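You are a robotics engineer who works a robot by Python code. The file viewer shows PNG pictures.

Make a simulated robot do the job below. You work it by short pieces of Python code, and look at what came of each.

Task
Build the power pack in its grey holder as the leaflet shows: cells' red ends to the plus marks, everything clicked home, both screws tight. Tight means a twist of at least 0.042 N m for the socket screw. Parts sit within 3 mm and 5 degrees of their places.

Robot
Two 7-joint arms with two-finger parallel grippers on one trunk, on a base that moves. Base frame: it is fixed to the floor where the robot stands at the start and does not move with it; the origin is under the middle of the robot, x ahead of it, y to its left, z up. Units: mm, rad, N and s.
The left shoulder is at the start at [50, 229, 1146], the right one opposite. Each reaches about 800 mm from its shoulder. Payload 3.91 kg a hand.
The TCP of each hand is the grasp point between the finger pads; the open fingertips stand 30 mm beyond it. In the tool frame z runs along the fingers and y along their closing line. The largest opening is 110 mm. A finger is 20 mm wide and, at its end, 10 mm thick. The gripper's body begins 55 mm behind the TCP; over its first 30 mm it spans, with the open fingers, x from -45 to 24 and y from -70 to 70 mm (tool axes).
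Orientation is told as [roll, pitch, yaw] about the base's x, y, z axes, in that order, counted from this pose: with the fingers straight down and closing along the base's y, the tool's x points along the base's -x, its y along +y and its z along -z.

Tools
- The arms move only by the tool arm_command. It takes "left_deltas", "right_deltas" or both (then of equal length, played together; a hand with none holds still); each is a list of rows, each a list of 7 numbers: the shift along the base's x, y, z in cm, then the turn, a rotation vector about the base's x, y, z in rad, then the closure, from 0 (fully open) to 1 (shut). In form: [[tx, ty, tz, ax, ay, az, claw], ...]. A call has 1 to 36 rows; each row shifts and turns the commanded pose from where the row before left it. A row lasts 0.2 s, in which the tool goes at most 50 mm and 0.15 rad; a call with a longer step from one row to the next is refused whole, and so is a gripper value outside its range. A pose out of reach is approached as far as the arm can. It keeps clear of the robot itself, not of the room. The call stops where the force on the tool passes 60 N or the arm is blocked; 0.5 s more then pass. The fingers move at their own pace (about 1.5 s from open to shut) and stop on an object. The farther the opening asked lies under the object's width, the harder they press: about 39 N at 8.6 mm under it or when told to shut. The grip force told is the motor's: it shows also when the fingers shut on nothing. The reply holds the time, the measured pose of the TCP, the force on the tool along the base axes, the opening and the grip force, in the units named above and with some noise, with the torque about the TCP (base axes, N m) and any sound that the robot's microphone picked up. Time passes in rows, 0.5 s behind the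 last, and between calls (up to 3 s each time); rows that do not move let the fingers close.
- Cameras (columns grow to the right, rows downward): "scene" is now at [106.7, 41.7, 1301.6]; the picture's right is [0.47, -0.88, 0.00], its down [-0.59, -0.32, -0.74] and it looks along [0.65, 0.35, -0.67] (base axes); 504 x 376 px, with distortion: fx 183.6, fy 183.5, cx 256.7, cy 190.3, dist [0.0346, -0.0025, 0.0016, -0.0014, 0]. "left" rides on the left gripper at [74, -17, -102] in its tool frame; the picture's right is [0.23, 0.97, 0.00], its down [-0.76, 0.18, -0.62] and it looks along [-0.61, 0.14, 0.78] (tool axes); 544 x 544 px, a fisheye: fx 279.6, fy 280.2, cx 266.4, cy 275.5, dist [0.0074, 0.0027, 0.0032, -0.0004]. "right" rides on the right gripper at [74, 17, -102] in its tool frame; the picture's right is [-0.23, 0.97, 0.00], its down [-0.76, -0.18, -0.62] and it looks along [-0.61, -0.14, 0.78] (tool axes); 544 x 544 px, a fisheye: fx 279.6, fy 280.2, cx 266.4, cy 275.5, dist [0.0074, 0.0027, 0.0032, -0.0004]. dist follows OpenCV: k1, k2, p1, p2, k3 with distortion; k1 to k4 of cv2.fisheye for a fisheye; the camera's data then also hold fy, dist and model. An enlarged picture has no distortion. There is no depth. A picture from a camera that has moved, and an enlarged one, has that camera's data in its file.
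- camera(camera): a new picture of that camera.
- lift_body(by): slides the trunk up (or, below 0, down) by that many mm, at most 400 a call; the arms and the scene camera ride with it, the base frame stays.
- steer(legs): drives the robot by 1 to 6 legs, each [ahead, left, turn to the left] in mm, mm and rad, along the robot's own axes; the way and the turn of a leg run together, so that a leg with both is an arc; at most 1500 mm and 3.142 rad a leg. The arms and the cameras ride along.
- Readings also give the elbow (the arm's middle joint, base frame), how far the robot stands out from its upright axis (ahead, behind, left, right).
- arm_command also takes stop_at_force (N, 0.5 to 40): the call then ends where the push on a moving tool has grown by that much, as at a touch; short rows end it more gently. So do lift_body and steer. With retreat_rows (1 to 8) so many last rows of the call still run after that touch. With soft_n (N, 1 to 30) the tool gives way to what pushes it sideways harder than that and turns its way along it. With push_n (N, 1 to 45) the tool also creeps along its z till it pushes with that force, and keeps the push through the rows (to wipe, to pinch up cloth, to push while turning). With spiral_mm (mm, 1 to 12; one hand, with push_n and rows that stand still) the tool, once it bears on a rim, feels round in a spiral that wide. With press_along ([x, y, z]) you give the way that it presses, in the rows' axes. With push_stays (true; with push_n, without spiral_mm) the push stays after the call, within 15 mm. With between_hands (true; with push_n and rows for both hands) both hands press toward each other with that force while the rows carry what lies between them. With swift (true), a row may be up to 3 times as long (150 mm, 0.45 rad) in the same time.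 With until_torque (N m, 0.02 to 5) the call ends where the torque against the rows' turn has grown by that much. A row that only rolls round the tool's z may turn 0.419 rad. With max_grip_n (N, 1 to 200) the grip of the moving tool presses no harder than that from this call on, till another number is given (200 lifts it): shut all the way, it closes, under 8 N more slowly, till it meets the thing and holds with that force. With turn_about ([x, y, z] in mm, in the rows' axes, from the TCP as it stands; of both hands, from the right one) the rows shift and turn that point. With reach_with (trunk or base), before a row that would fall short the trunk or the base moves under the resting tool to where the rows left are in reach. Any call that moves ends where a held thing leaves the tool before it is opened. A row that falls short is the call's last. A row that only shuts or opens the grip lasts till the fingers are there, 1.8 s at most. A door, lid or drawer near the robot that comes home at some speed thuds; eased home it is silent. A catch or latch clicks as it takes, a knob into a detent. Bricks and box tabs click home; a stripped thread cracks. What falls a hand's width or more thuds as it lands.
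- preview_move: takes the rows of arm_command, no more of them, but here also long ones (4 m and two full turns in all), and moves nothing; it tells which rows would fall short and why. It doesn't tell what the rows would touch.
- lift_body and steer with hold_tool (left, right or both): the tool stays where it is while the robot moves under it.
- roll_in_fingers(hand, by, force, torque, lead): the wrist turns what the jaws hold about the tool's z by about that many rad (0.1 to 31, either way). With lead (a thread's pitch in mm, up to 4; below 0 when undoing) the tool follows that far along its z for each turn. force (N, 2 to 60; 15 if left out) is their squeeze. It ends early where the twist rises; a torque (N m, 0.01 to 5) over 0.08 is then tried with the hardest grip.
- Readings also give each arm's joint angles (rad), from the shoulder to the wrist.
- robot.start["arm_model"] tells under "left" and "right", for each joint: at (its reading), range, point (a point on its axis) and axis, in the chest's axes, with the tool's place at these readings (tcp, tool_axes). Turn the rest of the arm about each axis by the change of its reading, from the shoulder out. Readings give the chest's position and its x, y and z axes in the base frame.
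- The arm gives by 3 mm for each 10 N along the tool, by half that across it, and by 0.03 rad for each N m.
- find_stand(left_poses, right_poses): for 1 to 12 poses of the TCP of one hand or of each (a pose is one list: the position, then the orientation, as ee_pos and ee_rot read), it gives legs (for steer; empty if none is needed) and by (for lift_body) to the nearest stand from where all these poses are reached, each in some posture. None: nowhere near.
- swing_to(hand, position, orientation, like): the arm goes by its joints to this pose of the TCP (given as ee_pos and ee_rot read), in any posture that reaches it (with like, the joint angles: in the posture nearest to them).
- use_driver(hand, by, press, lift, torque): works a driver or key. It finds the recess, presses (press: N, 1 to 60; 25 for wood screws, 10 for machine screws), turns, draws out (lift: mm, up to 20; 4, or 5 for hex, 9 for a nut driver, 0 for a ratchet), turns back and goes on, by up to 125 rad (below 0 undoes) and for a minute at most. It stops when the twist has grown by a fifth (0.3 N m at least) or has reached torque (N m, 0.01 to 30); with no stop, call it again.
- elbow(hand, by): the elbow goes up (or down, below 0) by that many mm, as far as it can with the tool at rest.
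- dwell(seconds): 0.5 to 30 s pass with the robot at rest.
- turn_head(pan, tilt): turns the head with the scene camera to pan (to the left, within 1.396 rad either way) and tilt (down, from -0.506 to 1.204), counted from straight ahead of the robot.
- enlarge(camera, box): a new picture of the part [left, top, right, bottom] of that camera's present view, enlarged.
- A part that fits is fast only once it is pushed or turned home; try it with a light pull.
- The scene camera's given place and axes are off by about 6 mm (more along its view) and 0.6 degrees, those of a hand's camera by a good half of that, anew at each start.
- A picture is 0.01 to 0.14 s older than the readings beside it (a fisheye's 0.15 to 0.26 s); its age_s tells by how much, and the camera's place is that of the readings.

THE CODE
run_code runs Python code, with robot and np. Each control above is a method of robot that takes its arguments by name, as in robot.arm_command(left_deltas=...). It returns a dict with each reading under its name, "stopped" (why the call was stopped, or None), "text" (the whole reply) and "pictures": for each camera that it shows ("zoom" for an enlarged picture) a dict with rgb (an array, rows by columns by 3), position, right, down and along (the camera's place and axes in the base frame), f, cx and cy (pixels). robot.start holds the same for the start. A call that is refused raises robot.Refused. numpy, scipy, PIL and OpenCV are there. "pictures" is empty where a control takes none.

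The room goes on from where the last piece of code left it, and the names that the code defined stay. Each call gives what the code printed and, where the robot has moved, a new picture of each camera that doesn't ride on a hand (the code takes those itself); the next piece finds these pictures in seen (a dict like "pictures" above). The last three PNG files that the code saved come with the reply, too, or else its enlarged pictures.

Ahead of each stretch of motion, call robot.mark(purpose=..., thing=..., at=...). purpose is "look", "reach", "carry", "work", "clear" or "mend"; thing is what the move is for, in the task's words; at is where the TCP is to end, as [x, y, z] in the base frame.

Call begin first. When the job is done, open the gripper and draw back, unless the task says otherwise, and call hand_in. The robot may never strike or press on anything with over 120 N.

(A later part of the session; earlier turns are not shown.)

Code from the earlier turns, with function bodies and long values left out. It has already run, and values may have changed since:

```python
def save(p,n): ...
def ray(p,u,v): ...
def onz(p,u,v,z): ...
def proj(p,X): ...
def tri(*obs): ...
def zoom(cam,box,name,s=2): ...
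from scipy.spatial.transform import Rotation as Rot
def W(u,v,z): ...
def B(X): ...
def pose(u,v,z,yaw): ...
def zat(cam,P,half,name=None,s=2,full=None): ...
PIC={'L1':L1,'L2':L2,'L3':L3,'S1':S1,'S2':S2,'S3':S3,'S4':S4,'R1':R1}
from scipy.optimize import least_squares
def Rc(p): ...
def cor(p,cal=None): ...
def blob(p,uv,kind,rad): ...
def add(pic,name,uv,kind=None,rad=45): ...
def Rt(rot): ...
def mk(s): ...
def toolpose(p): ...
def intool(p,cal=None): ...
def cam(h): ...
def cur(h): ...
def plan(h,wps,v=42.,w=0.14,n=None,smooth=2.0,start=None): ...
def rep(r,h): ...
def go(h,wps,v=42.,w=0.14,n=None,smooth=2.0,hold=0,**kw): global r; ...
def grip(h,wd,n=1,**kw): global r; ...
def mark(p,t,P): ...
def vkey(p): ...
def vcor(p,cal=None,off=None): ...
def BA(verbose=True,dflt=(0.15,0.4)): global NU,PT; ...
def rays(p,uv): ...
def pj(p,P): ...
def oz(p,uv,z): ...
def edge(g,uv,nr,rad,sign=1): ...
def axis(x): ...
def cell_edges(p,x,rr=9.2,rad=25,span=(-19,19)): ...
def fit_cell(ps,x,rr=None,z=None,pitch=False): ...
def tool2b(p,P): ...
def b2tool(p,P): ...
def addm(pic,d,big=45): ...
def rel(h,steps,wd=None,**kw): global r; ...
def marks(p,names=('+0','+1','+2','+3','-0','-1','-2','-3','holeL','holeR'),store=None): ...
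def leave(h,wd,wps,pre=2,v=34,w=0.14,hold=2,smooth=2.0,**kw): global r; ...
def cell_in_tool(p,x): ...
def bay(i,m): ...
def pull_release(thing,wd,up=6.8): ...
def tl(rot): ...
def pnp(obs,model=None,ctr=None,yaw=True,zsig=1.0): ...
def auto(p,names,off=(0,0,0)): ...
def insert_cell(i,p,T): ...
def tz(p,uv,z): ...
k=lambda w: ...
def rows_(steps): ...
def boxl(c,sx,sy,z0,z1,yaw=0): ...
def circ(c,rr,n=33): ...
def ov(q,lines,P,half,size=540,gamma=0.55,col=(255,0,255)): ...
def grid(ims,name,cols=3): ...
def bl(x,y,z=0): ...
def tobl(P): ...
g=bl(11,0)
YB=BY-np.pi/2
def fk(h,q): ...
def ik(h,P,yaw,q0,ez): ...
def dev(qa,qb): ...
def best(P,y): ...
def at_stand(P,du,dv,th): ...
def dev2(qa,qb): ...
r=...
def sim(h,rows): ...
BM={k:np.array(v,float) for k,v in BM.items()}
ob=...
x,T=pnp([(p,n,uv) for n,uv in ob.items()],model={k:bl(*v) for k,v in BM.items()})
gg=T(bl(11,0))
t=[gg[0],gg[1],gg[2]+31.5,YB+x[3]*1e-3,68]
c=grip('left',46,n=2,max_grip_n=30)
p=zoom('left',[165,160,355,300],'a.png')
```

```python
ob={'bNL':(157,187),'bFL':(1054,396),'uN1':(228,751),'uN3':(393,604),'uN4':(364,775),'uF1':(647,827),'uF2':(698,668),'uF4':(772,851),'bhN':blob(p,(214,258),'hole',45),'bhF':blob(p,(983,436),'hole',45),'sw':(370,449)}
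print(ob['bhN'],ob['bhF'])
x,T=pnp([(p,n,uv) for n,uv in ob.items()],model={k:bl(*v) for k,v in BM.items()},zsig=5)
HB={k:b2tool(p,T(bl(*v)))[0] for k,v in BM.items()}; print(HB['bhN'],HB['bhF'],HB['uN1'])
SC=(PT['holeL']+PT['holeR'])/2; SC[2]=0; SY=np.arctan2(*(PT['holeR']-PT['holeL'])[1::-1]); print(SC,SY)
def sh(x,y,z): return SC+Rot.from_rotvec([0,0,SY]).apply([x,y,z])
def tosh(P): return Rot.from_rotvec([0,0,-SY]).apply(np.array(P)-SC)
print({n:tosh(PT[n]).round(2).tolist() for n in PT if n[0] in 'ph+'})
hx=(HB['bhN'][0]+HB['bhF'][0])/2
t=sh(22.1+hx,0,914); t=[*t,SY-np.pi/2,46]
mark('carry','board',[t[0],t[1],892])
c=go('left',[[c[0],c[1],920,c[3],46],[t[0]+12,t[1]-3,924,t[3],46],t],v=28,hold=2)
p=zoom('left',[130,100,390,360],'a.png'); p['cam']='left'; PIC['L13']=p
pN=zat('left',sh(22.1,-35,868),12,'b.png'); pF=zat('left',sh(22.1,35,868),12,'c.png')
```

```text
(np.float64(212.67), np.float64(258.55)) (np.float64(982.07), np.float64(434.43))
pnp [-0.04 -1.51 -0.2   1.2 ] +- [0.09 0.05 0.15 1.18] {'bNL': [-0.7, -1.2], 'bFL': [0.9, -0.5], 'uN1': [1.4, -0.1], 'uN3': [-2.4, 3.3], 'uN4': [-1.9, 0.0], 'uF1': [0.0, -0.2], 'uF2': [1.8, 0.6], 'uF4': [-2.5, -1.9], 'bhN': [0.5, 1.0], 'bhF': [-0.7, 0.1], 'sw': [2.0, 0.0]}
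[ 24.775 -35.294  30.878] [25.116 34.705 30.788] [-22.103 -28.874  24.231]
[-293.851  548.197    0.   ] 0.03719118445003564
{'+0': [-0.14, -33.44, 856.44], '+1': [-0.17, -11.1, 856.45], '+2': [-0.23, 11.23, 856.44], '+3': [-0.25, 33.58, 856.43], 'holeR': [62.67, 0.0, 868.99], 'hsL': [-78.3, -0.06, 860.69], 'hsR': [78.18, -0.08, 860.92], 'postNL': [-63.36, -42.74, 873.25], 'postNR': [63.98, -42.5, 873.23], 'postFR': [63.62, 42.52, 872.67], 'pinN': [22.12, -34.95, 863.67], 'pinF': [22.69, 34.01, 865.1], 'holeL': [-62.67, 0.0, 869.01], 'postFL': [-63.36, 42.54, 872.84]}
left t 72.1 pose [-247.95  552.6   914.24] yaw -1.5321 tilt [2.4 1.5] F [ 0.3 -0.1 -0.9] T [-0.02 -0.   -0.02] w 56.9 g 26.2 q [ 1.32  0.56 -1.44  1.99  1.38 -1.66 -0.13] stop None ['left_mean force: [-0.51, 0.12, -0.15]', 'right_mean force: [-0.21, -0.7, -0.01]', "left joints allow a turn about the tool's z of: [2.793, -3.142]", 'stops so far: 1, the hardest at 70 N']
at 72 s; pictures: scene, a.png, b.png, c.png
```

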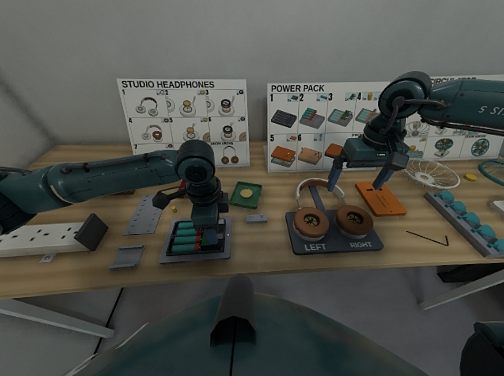

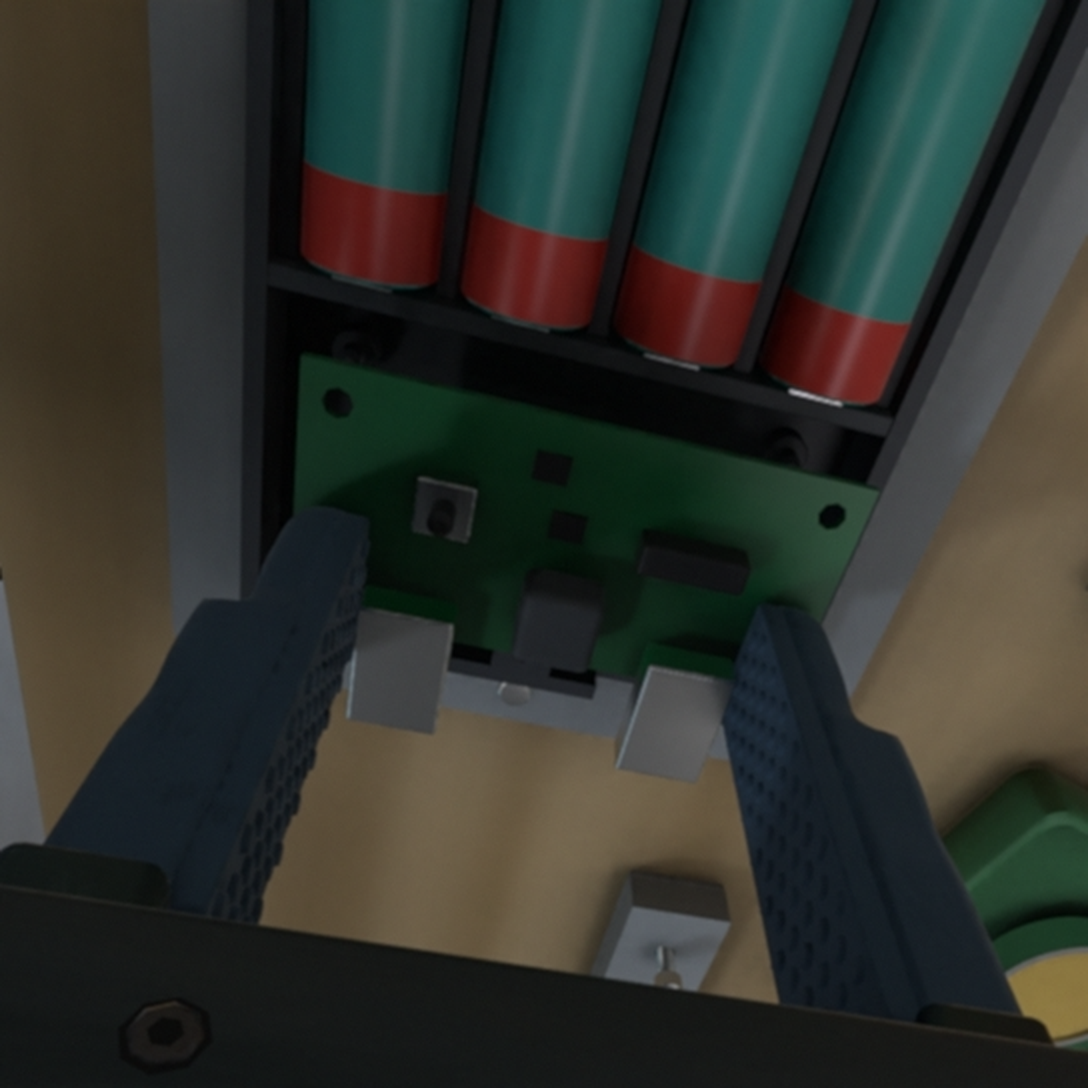

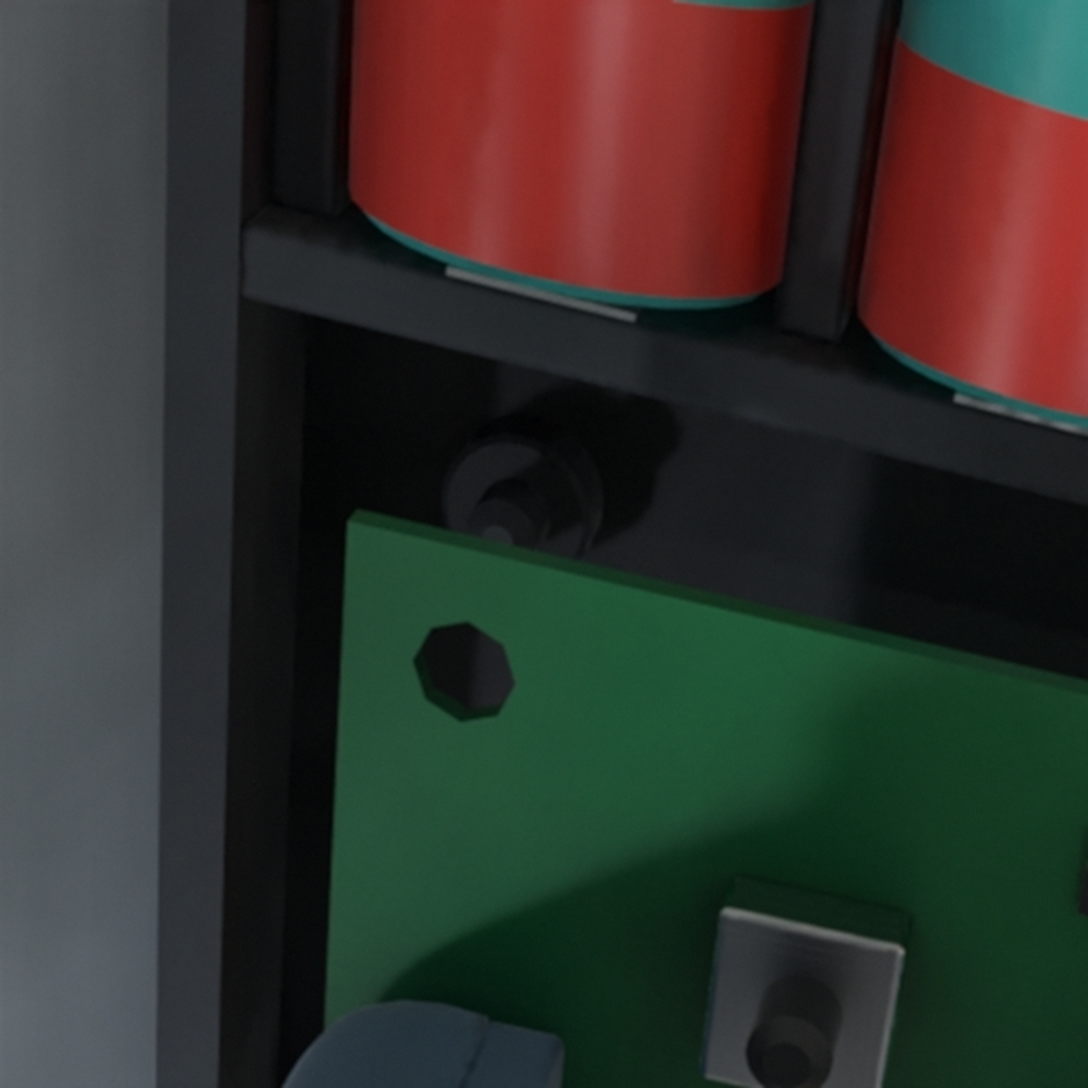

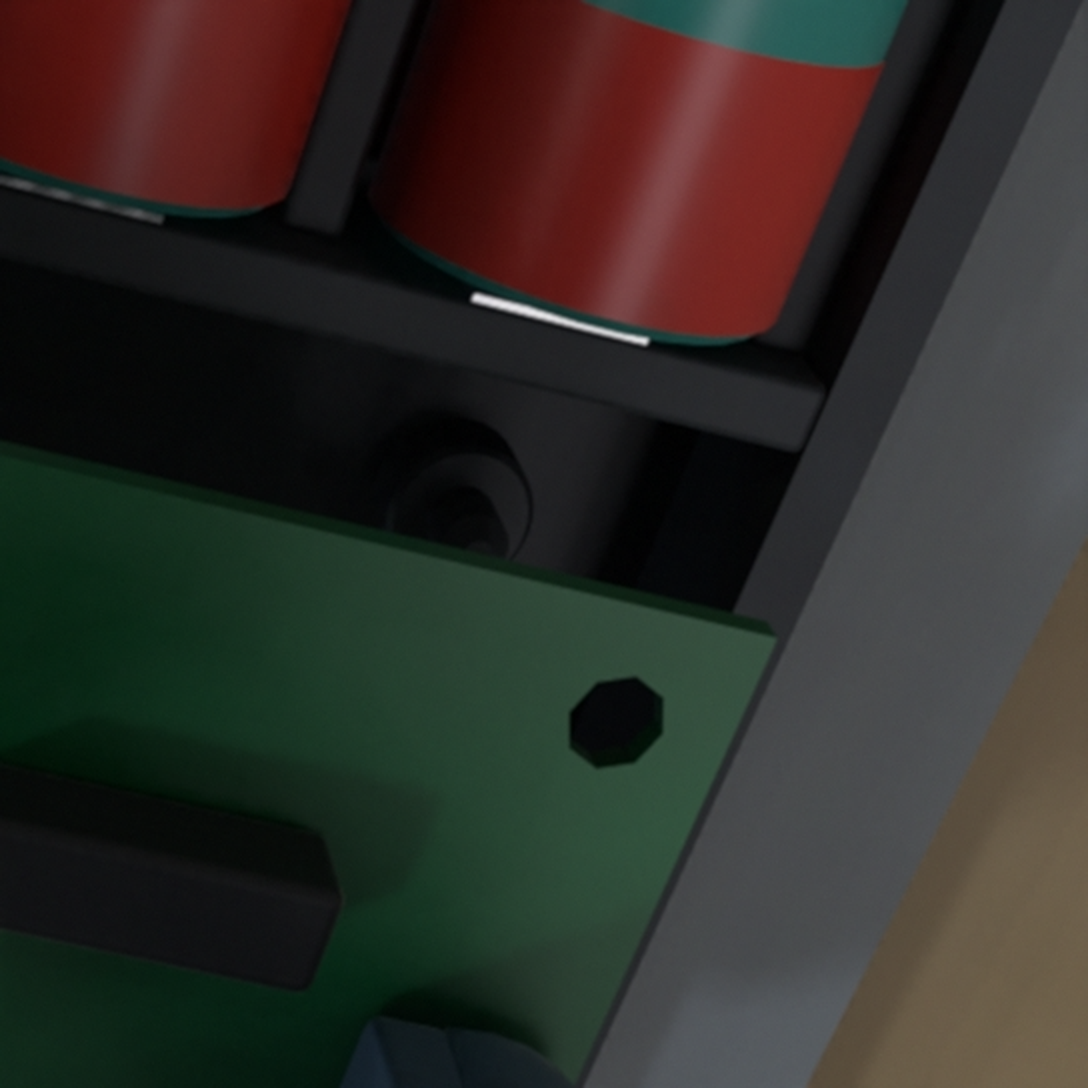

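```python
SM={'cp%d'%i:sh(9.95,(i-1.5)*22.2,868.45) for i in range(4)}
SM.update(pinN=sh(22.1,-35,863.7),pinF=sh(22.1,35,863.7),holeL=sh(-62.6,0,869),holeR=sh(62.6,0,869),postNL=sh(-63.6,-42.5,873),postFL=sh(-63.6,42.5,873),postNR=sh(63.6,-42.5,873),postFR=sh(63.6,42.5,873))
x,T=pnp([(pN,'cp0',(541,294)),(pF,'cp3',(560,319)),(pN,'pinN',(497,541)),(p,'cp2',(671,361))],model=SM,zsig=3)
Xh,Th=pnp([(pN,'bhN',(464,671)),(pF,'bhF',(616,722)),(pN,'bNL',(347,521)),(pF,'bFL',(777,637))],model={k:tool2b(p,v)[0] for k,v in HB.items()},zsig=3)
dN=T(SM['pinN'])-Th(tool2b(p,HB['bhN'])[0]); dF=T(SM['pinF'])-Th(tool2b(p,HB['bhF'])[0]); print(dN,dF)
L=[circ(T(sh(22.1,s*35,z)),rr) for s in(-1,1) for z,rr in((859.4,3.5),(863.7,.65),(856.4,3.5))]
grid([ov(cor(pN),L,T(SM['pinN']),9,gamma=.4),ov(cor(pF),L,T(SM['pinF']),9,gamma=.4)],'a.png',2)
```

```text
pnp [-0.35  0.25  0.43  2.53] +- [0.05 0.05 0.17 1.03] {'cp0': [-1.6, 0.8], 'cp3': [0.0, -0.0], 'pinN': [1.1, -1.7], 'cp2': [0.4, 0.7]}
pnp [-0.09  0.04  0.36 -0.92] +- [0.03 0.03 0.08 0.59] {'bhN': [-0.5, 0.5], 'bhF': [0.1, 0.0], 'bNL': [0.5, -0.4], 'bFL': [-0.1, -0.1]}
[  0.768  -2.165 -19.54 ] [  0.972  -2.156 -19.803]
at 72 s; pictures: a.png
```

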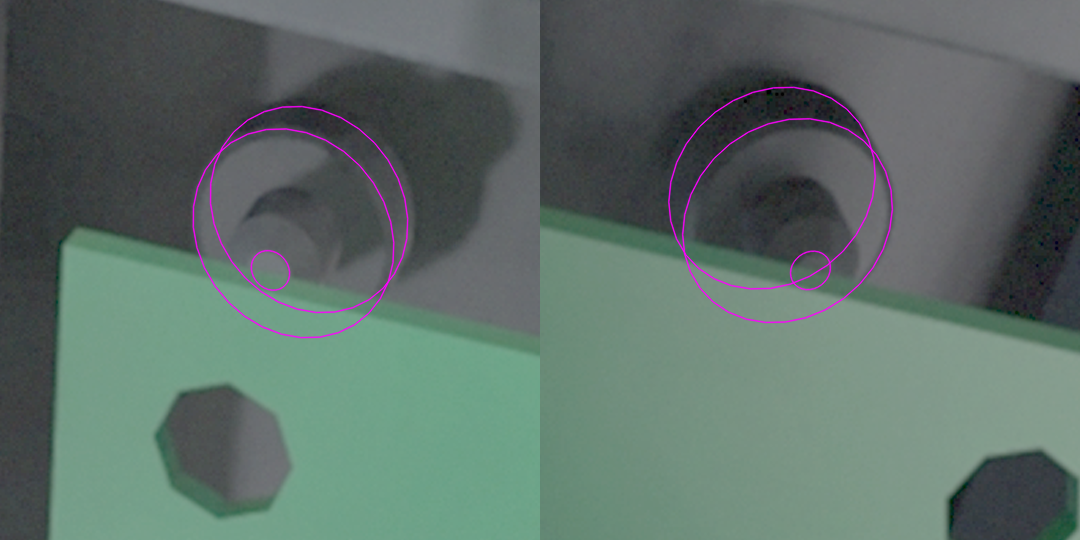

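```python
d=(dN+dF)/2
mark('carry','board',c[:3]+[d[0],d[1],-22])
c=rel('left',[(d[0],d[1],-3),(0,0,-4),(0,0,-4),(0,0,-3),(0,0,-2),(0,0,-.8),(0,0,0),(0,0,0)],stop_at_force=4)
pN=zat('left',sh(22.1,-35,866),12,'b.png'); pF=zat('left',sh(22.1,35,866),12,'c.png')
```

```text
left t 73.9 pose [-247.45  550.12  897.91] yaw -1.5327 tilt [0.2 2.7] F [-0.3 -0.2 -1.2] T [-0.   -0.01 -0.01] w 56.9 g 25.8 q [ 1.3   0.56 -1.46  1.99  1.34 -1.63 -0.13] stop None ['left_mean force: [0.11, -0.2, 0.16]', 'right_mean force: [0.1, 0.62, -0.04]', "left joints allow a turn about the tool's z of: [2.793, -3.142]", 'stops so far: 1, the hardest at 70 N']
at 74 s; pictures: scene, b.png, c.png
```

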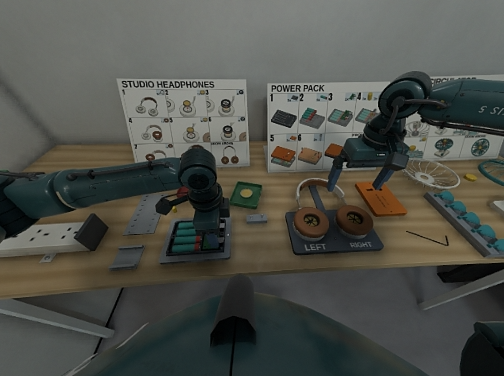

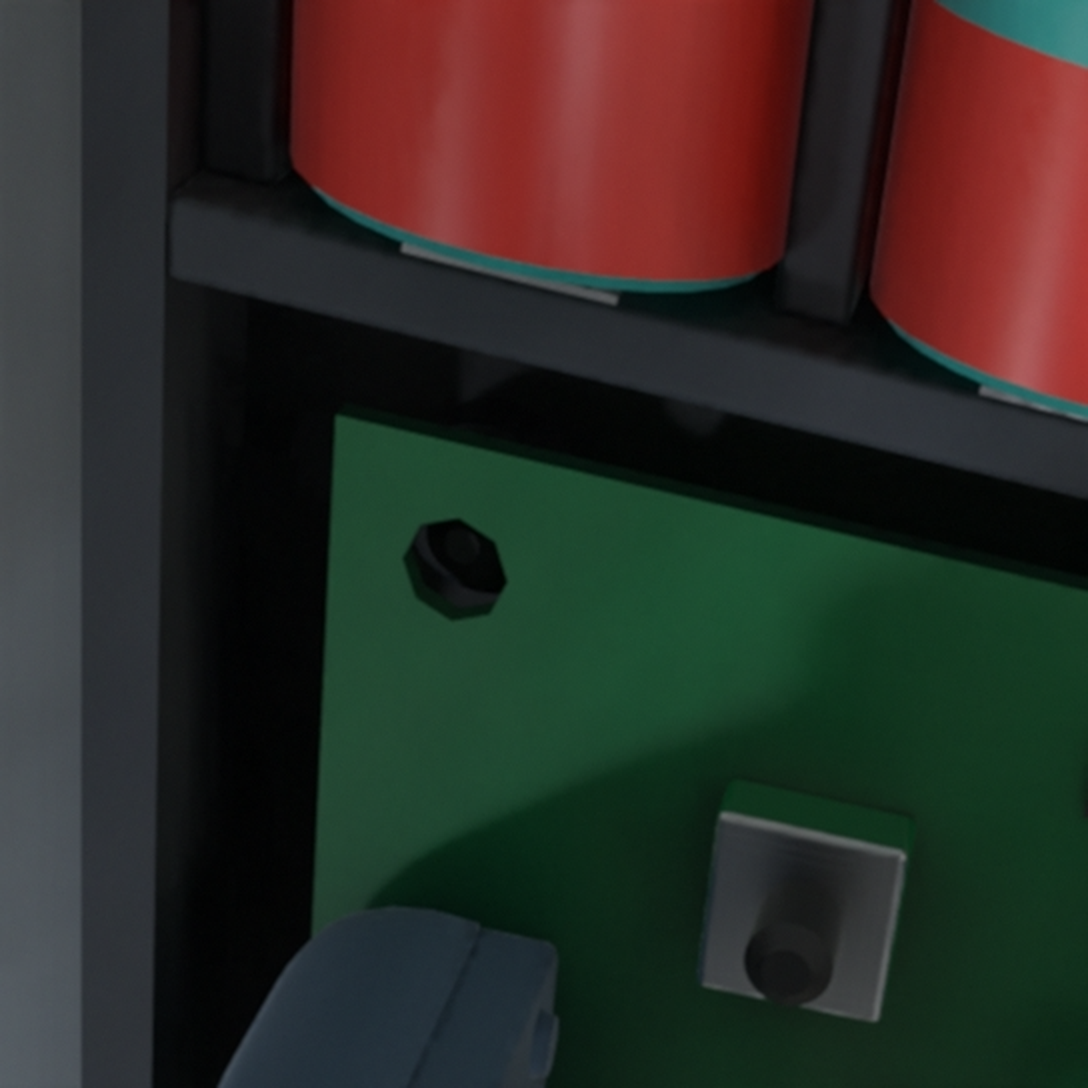

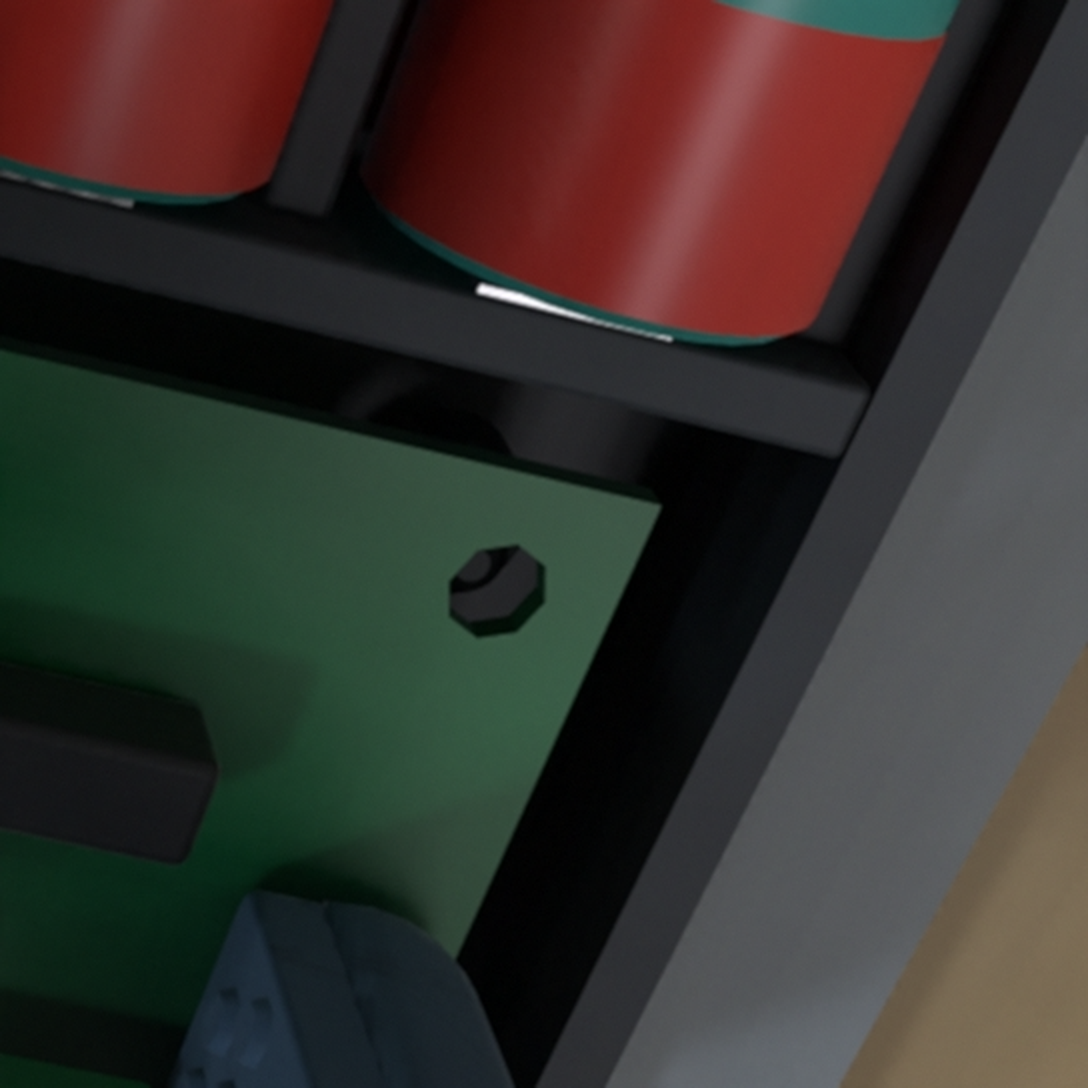

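```python
x,T=pnp([(pN,'cp0',(510,273)),(pF,'cp3',(574,313)),(pN,'pinN',(461,544)),(pF,'pinF',(476,567))],model=SM,zsig=3)
Xh,Th=pnp([(pN,'bhN',(455,569)),(pF,'bhF',(497,591)),(pN,'bNL',(335,415)),(pF,'bFL',(662,505))],model={k:tool2b(pN,v)[0] for k,v in HB.items()},zsig=3)
dN=T(SM['pinN'])-Th(tool2b(pN,HB['bhN'])[0]); dF=T(SM['pinF'])-Th(tool2b(pN,HB['bhF'])[0]); print(dN,dF)
d=(dN+dF)/2
if np.abs(d[:2]).max()<1:
    mark('work','board',c[:3]+[d[0],d[1],-5.5])
    c=rel('left',[(d[0],d[1],-1)]+[(0,0,-1.6)]*6+[(0,0,0)]*2,stop_at_force=25)
    p=zoom('left',[130,100,390,360],'a.png'); p['cam']='left'
    pN=zat('left',sh(22.1,-35,864),12,'b.png'); pF=zat('left',sh(22.1,35,864),12,'c.png')
```

```text
pnp [-0.72 -0.34  0.92  0.52] +- [0.09 0.07 0.28 1.6 ] {'cp0': [-2.6, 0.7], 'cp3': [8.0, 1.8], 'pinN': [1.4, -0.8], 'pinF': [-1.8, -3.4]}
pnp [-0.13  0.06  0.51 -1.37] +- [0.04 0.03 0.09 0.6 ] {'bhN': [-0.5, 0.5], 'bhF': [0.9, 0.2], 'bNL': [0.4, -0.5], 'bFL': [-0.7, -0.2]}
[-0.05  -0.273 -2.976] [ 0.22  -0.262 -3.089]
left t 75.9 pose [-245.94  548.98  893.12] yaw -1.5340 tilt [ 0.1 -0.2] F [-1.6 -0.1 11.1] T [-0.21  0.02  0.04] w 56.9 g 26.6 q [ 1.28  0.56 -1.46  1.98  1.33 -1.62 -0.14] stop None ['left_mean force: [-1.36, 1.73, 12.0]', 'right_mean force: [-0.16, -0.09, -0.17]', "left joints allow a turn about the tool's z of: [2.793, -3.316]", 'heard: snap', 'stops so far: 1, the hardest at 70 N']
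at 76 s; pictures: scene, a.png, b.png, c.png
```

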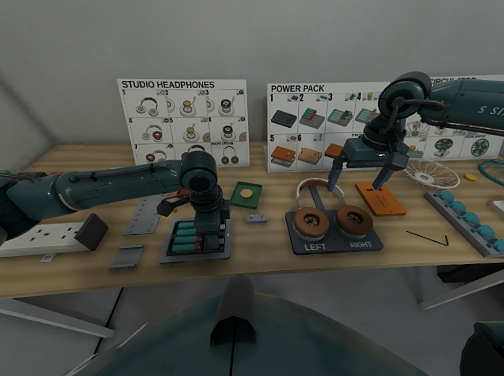

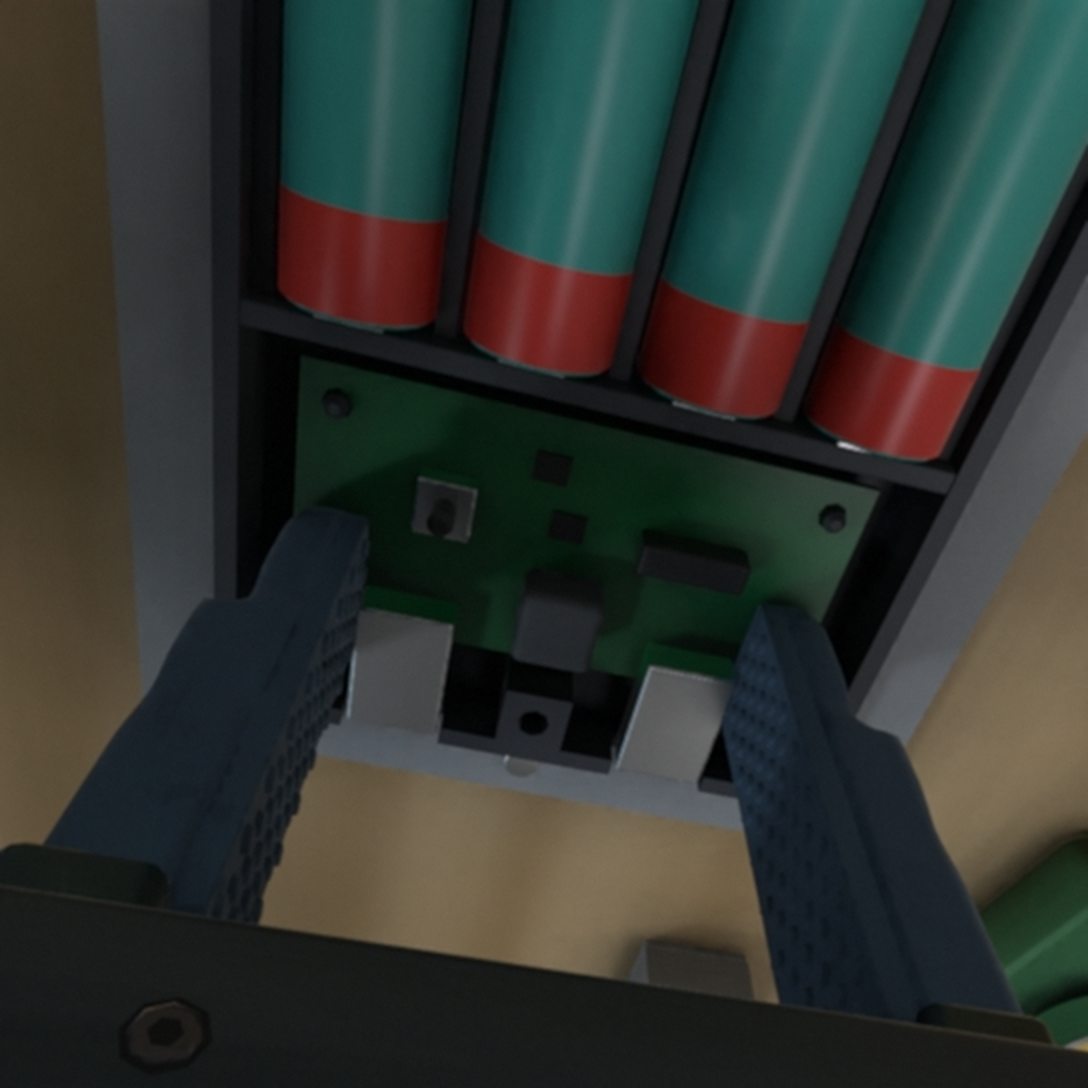

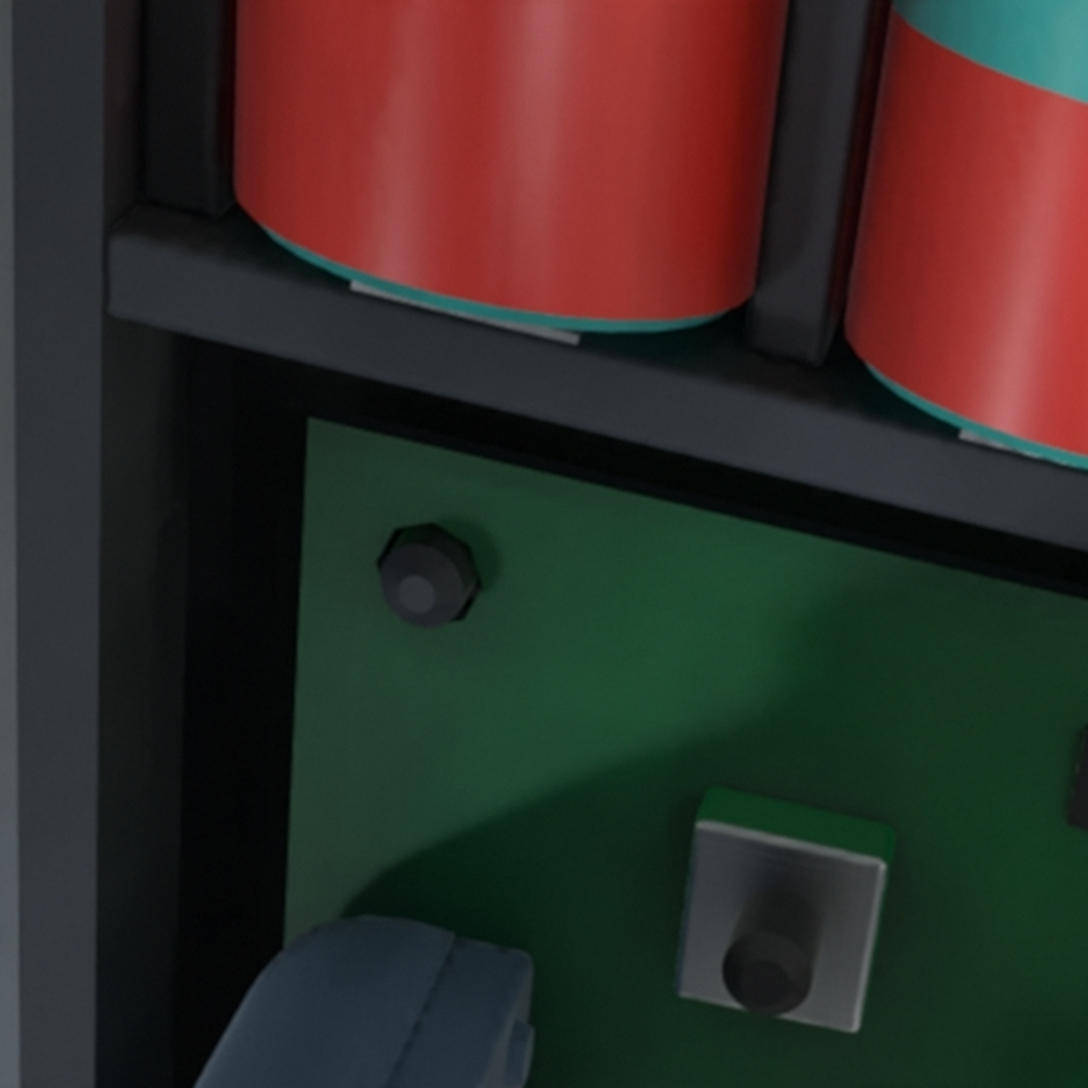

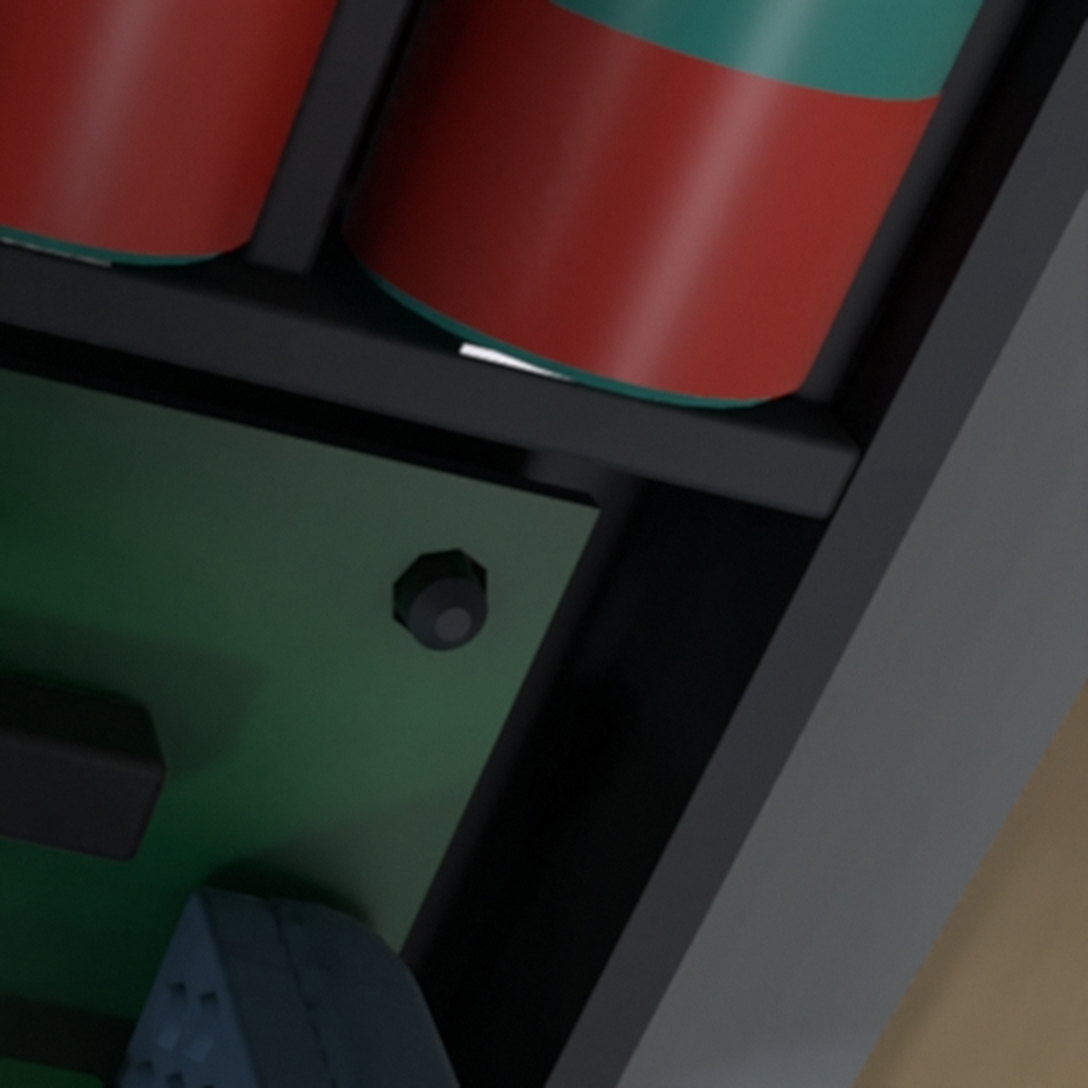

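```python
c,f=pull_release('board',64,up=6.2)
cp=PT['cap']; t=[cp[0],cp[1],912,SY-np.pi/2,30]
mark('reach','button cap',[cp[0],cp[1],888])
c=go('left',[[c[0],c[1],925,t[3],64],[cp[0]+15,cp[1]-10,928,t[3],30],t],v=34,smooth=1.5,hold=2)
print(B(r['left_elbow']))
p=zat('left',[cp[0],cp[1],862],18,'a.png'); PIC['L14']=p
PIC['L14d']=zat('left',PT['disp'],18,'b.png')
PIC['S4shell']=zat('scene',(-275,590,865),75,'c.png')
```

```text
left t 77.0 pose [-245.96  548.92  893.44] yaw -1.5340 tilt [ 1.  -1.7] F [-0.8 -0.  -2.5] T [-0.04 -0.05 -0.01] w 56.9 g 26.4 q [ 1.29  0.56 -1.46  1.99  1.33 -1.62 -0.13] stop None ['left_mean force: [-0.02, 0.62, -2.24]', 'right_mean force: [0.11, -0.18, 0.05]', "left joints allow a turn about the tool's z of: [2.793, -3.142]", 'stops so far: 1, the hardest at 70 N']
left t 77.6 pose [-246.27  548.12  894.55] yaw -1.5345 tilt [-0.  -3.5] F [-0.2 -0.7  0.1] T [-0.   -0.01 -0.01] w 64.0 g 0.0 q [ 1.29  0.56 -1.46  1.99  1.33 -1.62 -0.13] stop None ['left_mean force: [-0.13, 0.32, -1.15]', 'right_mean force: [0.24, -0.07, 0.07]', "left joints allow a turn about the tool's z of: [2.793, -3.142]", 'stops so far: 1, the hardest at 70 N']
left t 79.7 pose [-386.04  645.24  911.78] yaw -1.5277 tilt [ 0.1 -1. ] F [ 0.5 -0.1 -0.4] T [ 0.01  0.01 -0.01] w 30.4 g 0.0 q [ 1.34  0.82 -1.4   1.71  1.42 -1.6  -0.66] stop None ['left_mean force: [0.88, 0.35, -0.1]', 'right_mean force: [0.02, -0.22, 0.18]', "left joints allow a turn about the tool's z of: [2.269, -3.665]", 'stops so far: 1, the hardest at 70 N']
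[-603.004  434.225 1098.3  ]
at 80 s; pictures: scene, a.png, b.png, c.png
```

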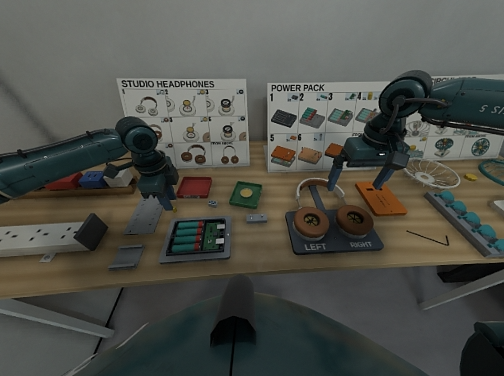

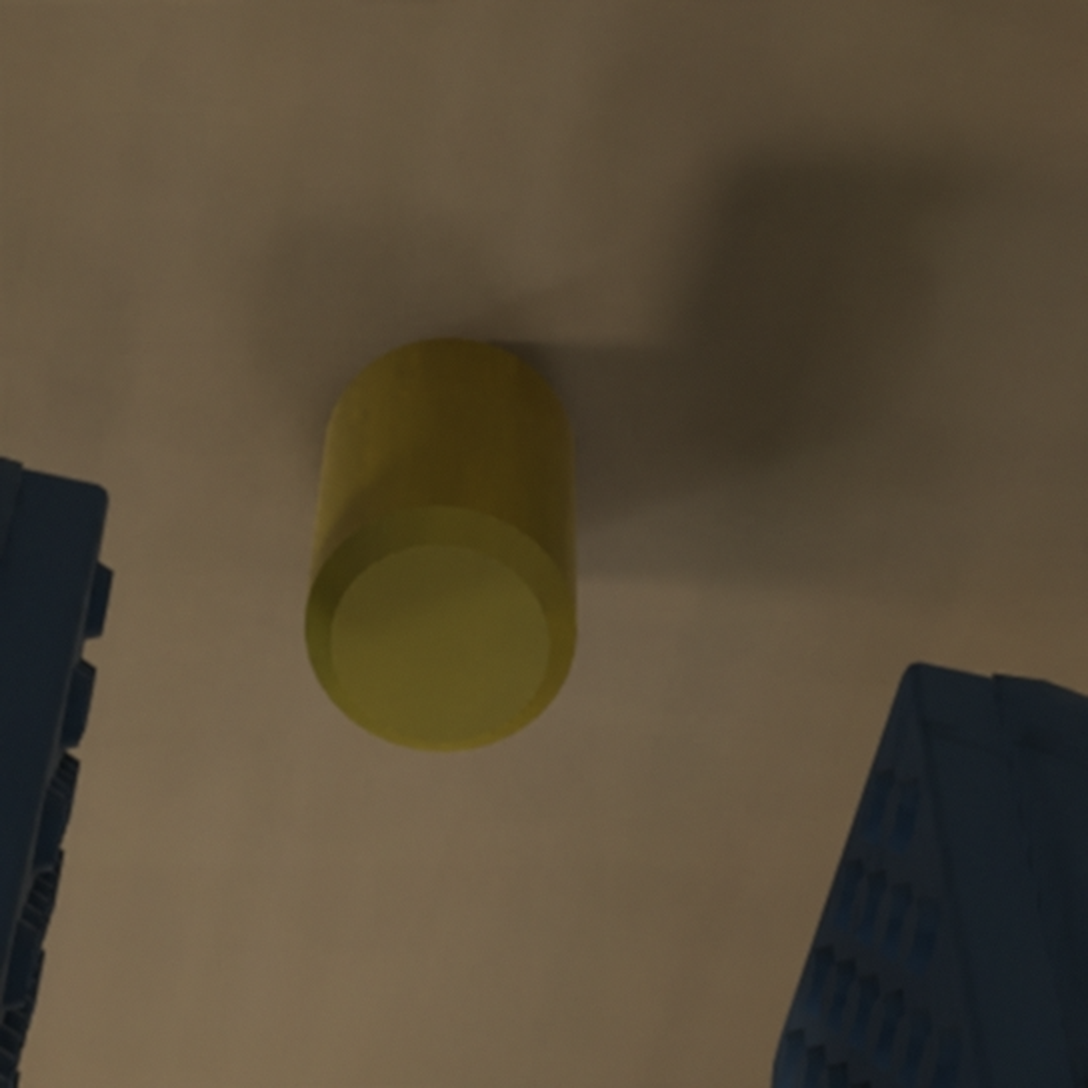

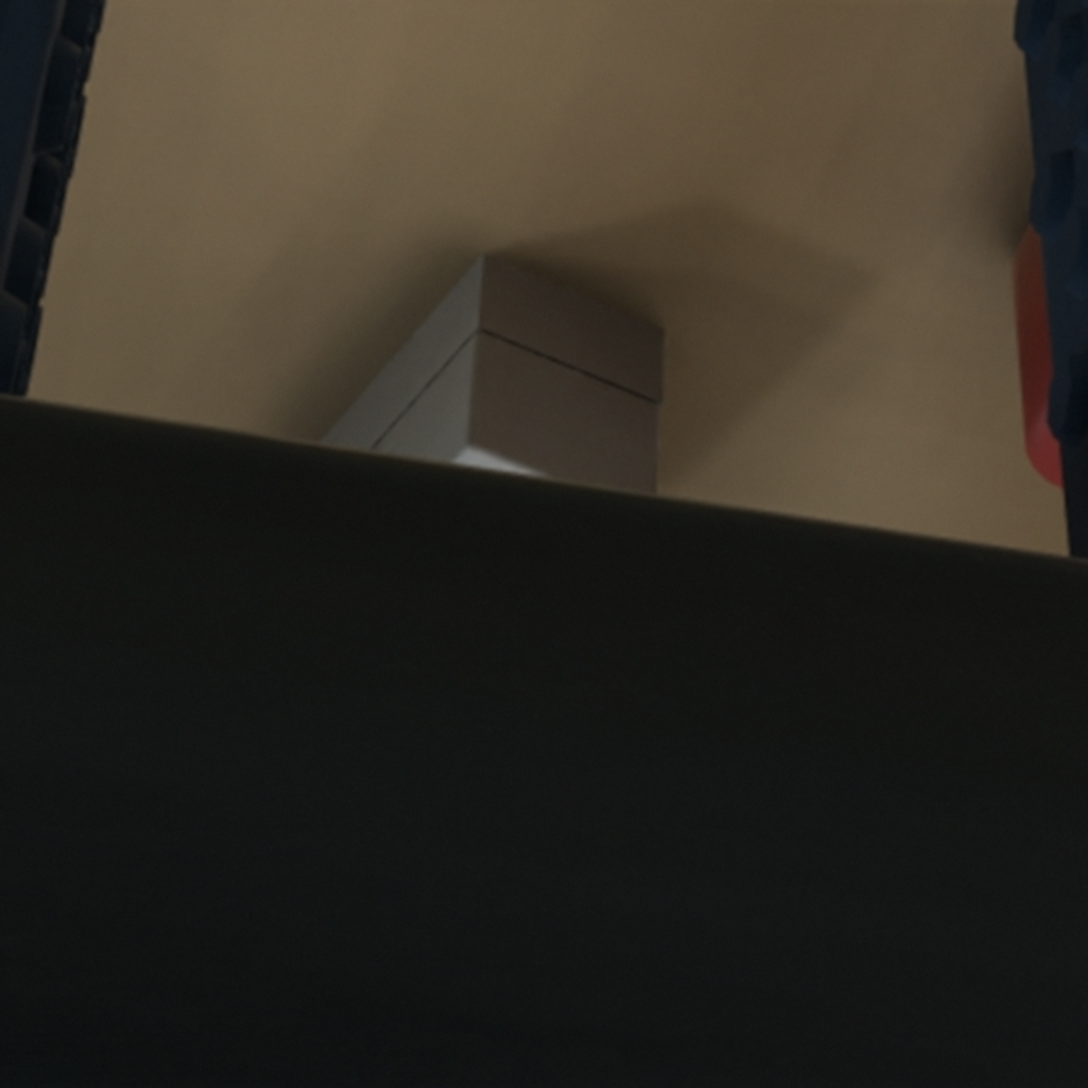

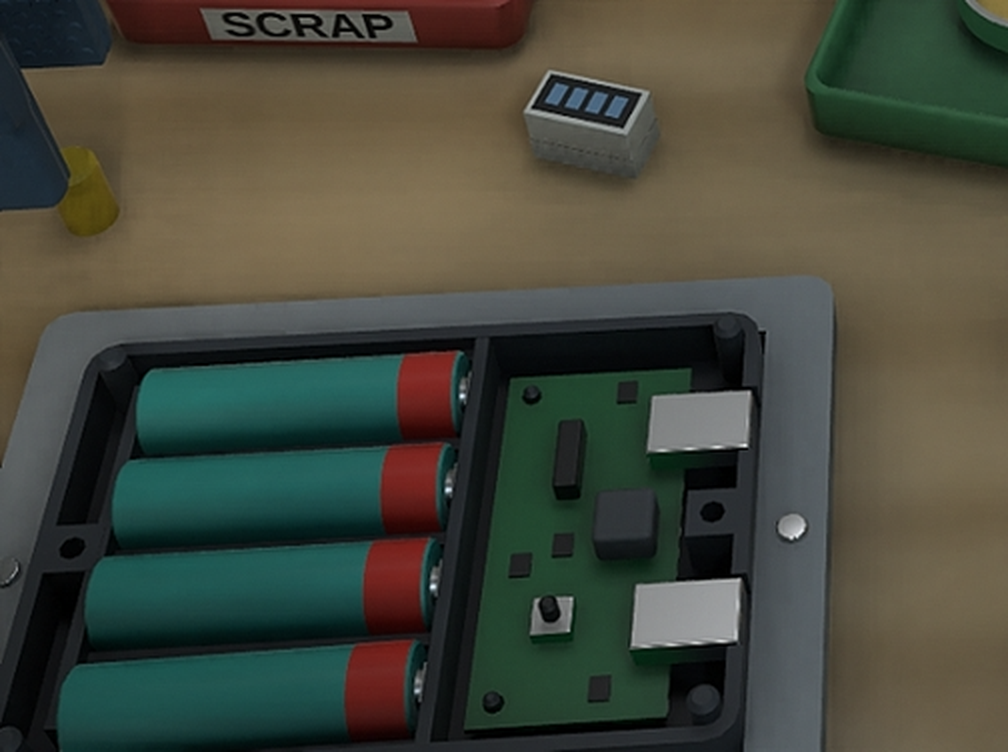

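```python
def fit_circles(q,sets,x0,free):
    """sets: list of (uvs, fn(x)->(centre,radius)); circles level in the bench frame"""
    x0=np.array(x0,float)
    def res(y):
        x=x0.copy(); x[free]=y; out=[]
        for uvs,fn in sets:
            cc,rr=fn(x); out.append(np.linalg.norm(oz(q,uvs,cc[2])[:,:2]-cc[:2],axis=1)-rr)
        return np.concatenate(out)
    s=least_squares(res,x0[free]); x=x0.copy(); x[free]=s.x; print('fit',x.round(2),np.abs(s.fun).max().round(2)); return x
def capsets(a,b,cc): return [(a,lambda x:(x[:3]+[0,0,x[3]],x[4])),(b,lambda x:(x[:3]+[0,0,x[3]-x[6]],x[5])),(cc,lambda x:(x[:3],x[5]))]
xc=fit_circles(cor(p),capsets([(331,640),(551,650),(440,546),(441,746)],[(305,625),(578,632),(440,505),(443,751)],[(452,338),(380,360),(530,368)]),[cp[0],cp[1],849,17.4,4.8,6,1.2],[0,1,3,4,5,6])
t=[xc[0],xc[1],849+8+30,SY-np.pi/2,24]
mark('reach','button cap',t)
c=go('left',[t],v=12,smooth=1.5)
c=grip('left',0,n=2,max_grip_n=25)
p=zat('left',[c[0],c[1],c[2]-30],14,'a.png'); PIC['L15']=p
```

```text
fit [-384.82  644.3   849.     19.14    4.87    6.05    1.58] 0.07
left t 81.0 pose [-384.22  644.41  887.16] yaw -1.5383 tilt [-0.7  0.4] F [0.4 0.2 0.1] T [ 0.03 -0.01  0.02] w 25.1 g 0.1 q [ 1.3   0.81 -1.41  1.7   1.38 -1.55 -0.67] stop None ["left joints allow a turn about the tool's z of: [2.269, -3.665]", 'stops so far: 1, the hardest at 70 N']
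left t 82.7 pose [-384.18  644.51  887.16] yaw -1.5383 tilt [-0.6  0.4] F [ 0.6 -0.2 -0.2] T [-0.02 -0.02 -0.02] w 10.3 g 21.1 q [ 1.3   0.81 -1.41  1.7   1.38 -1.55 -0.67] stop None ['left_mean force: [0.3, 0.01, 0.08]', 'right_mean force: [0.33, -0.07, -0.04]', "left joints allow a turn about the tool's z of: [2.269, -3.665]", 'stops so far: 1, the hardest at 70 N']
at 83 s; pictures: scene, a.png
```

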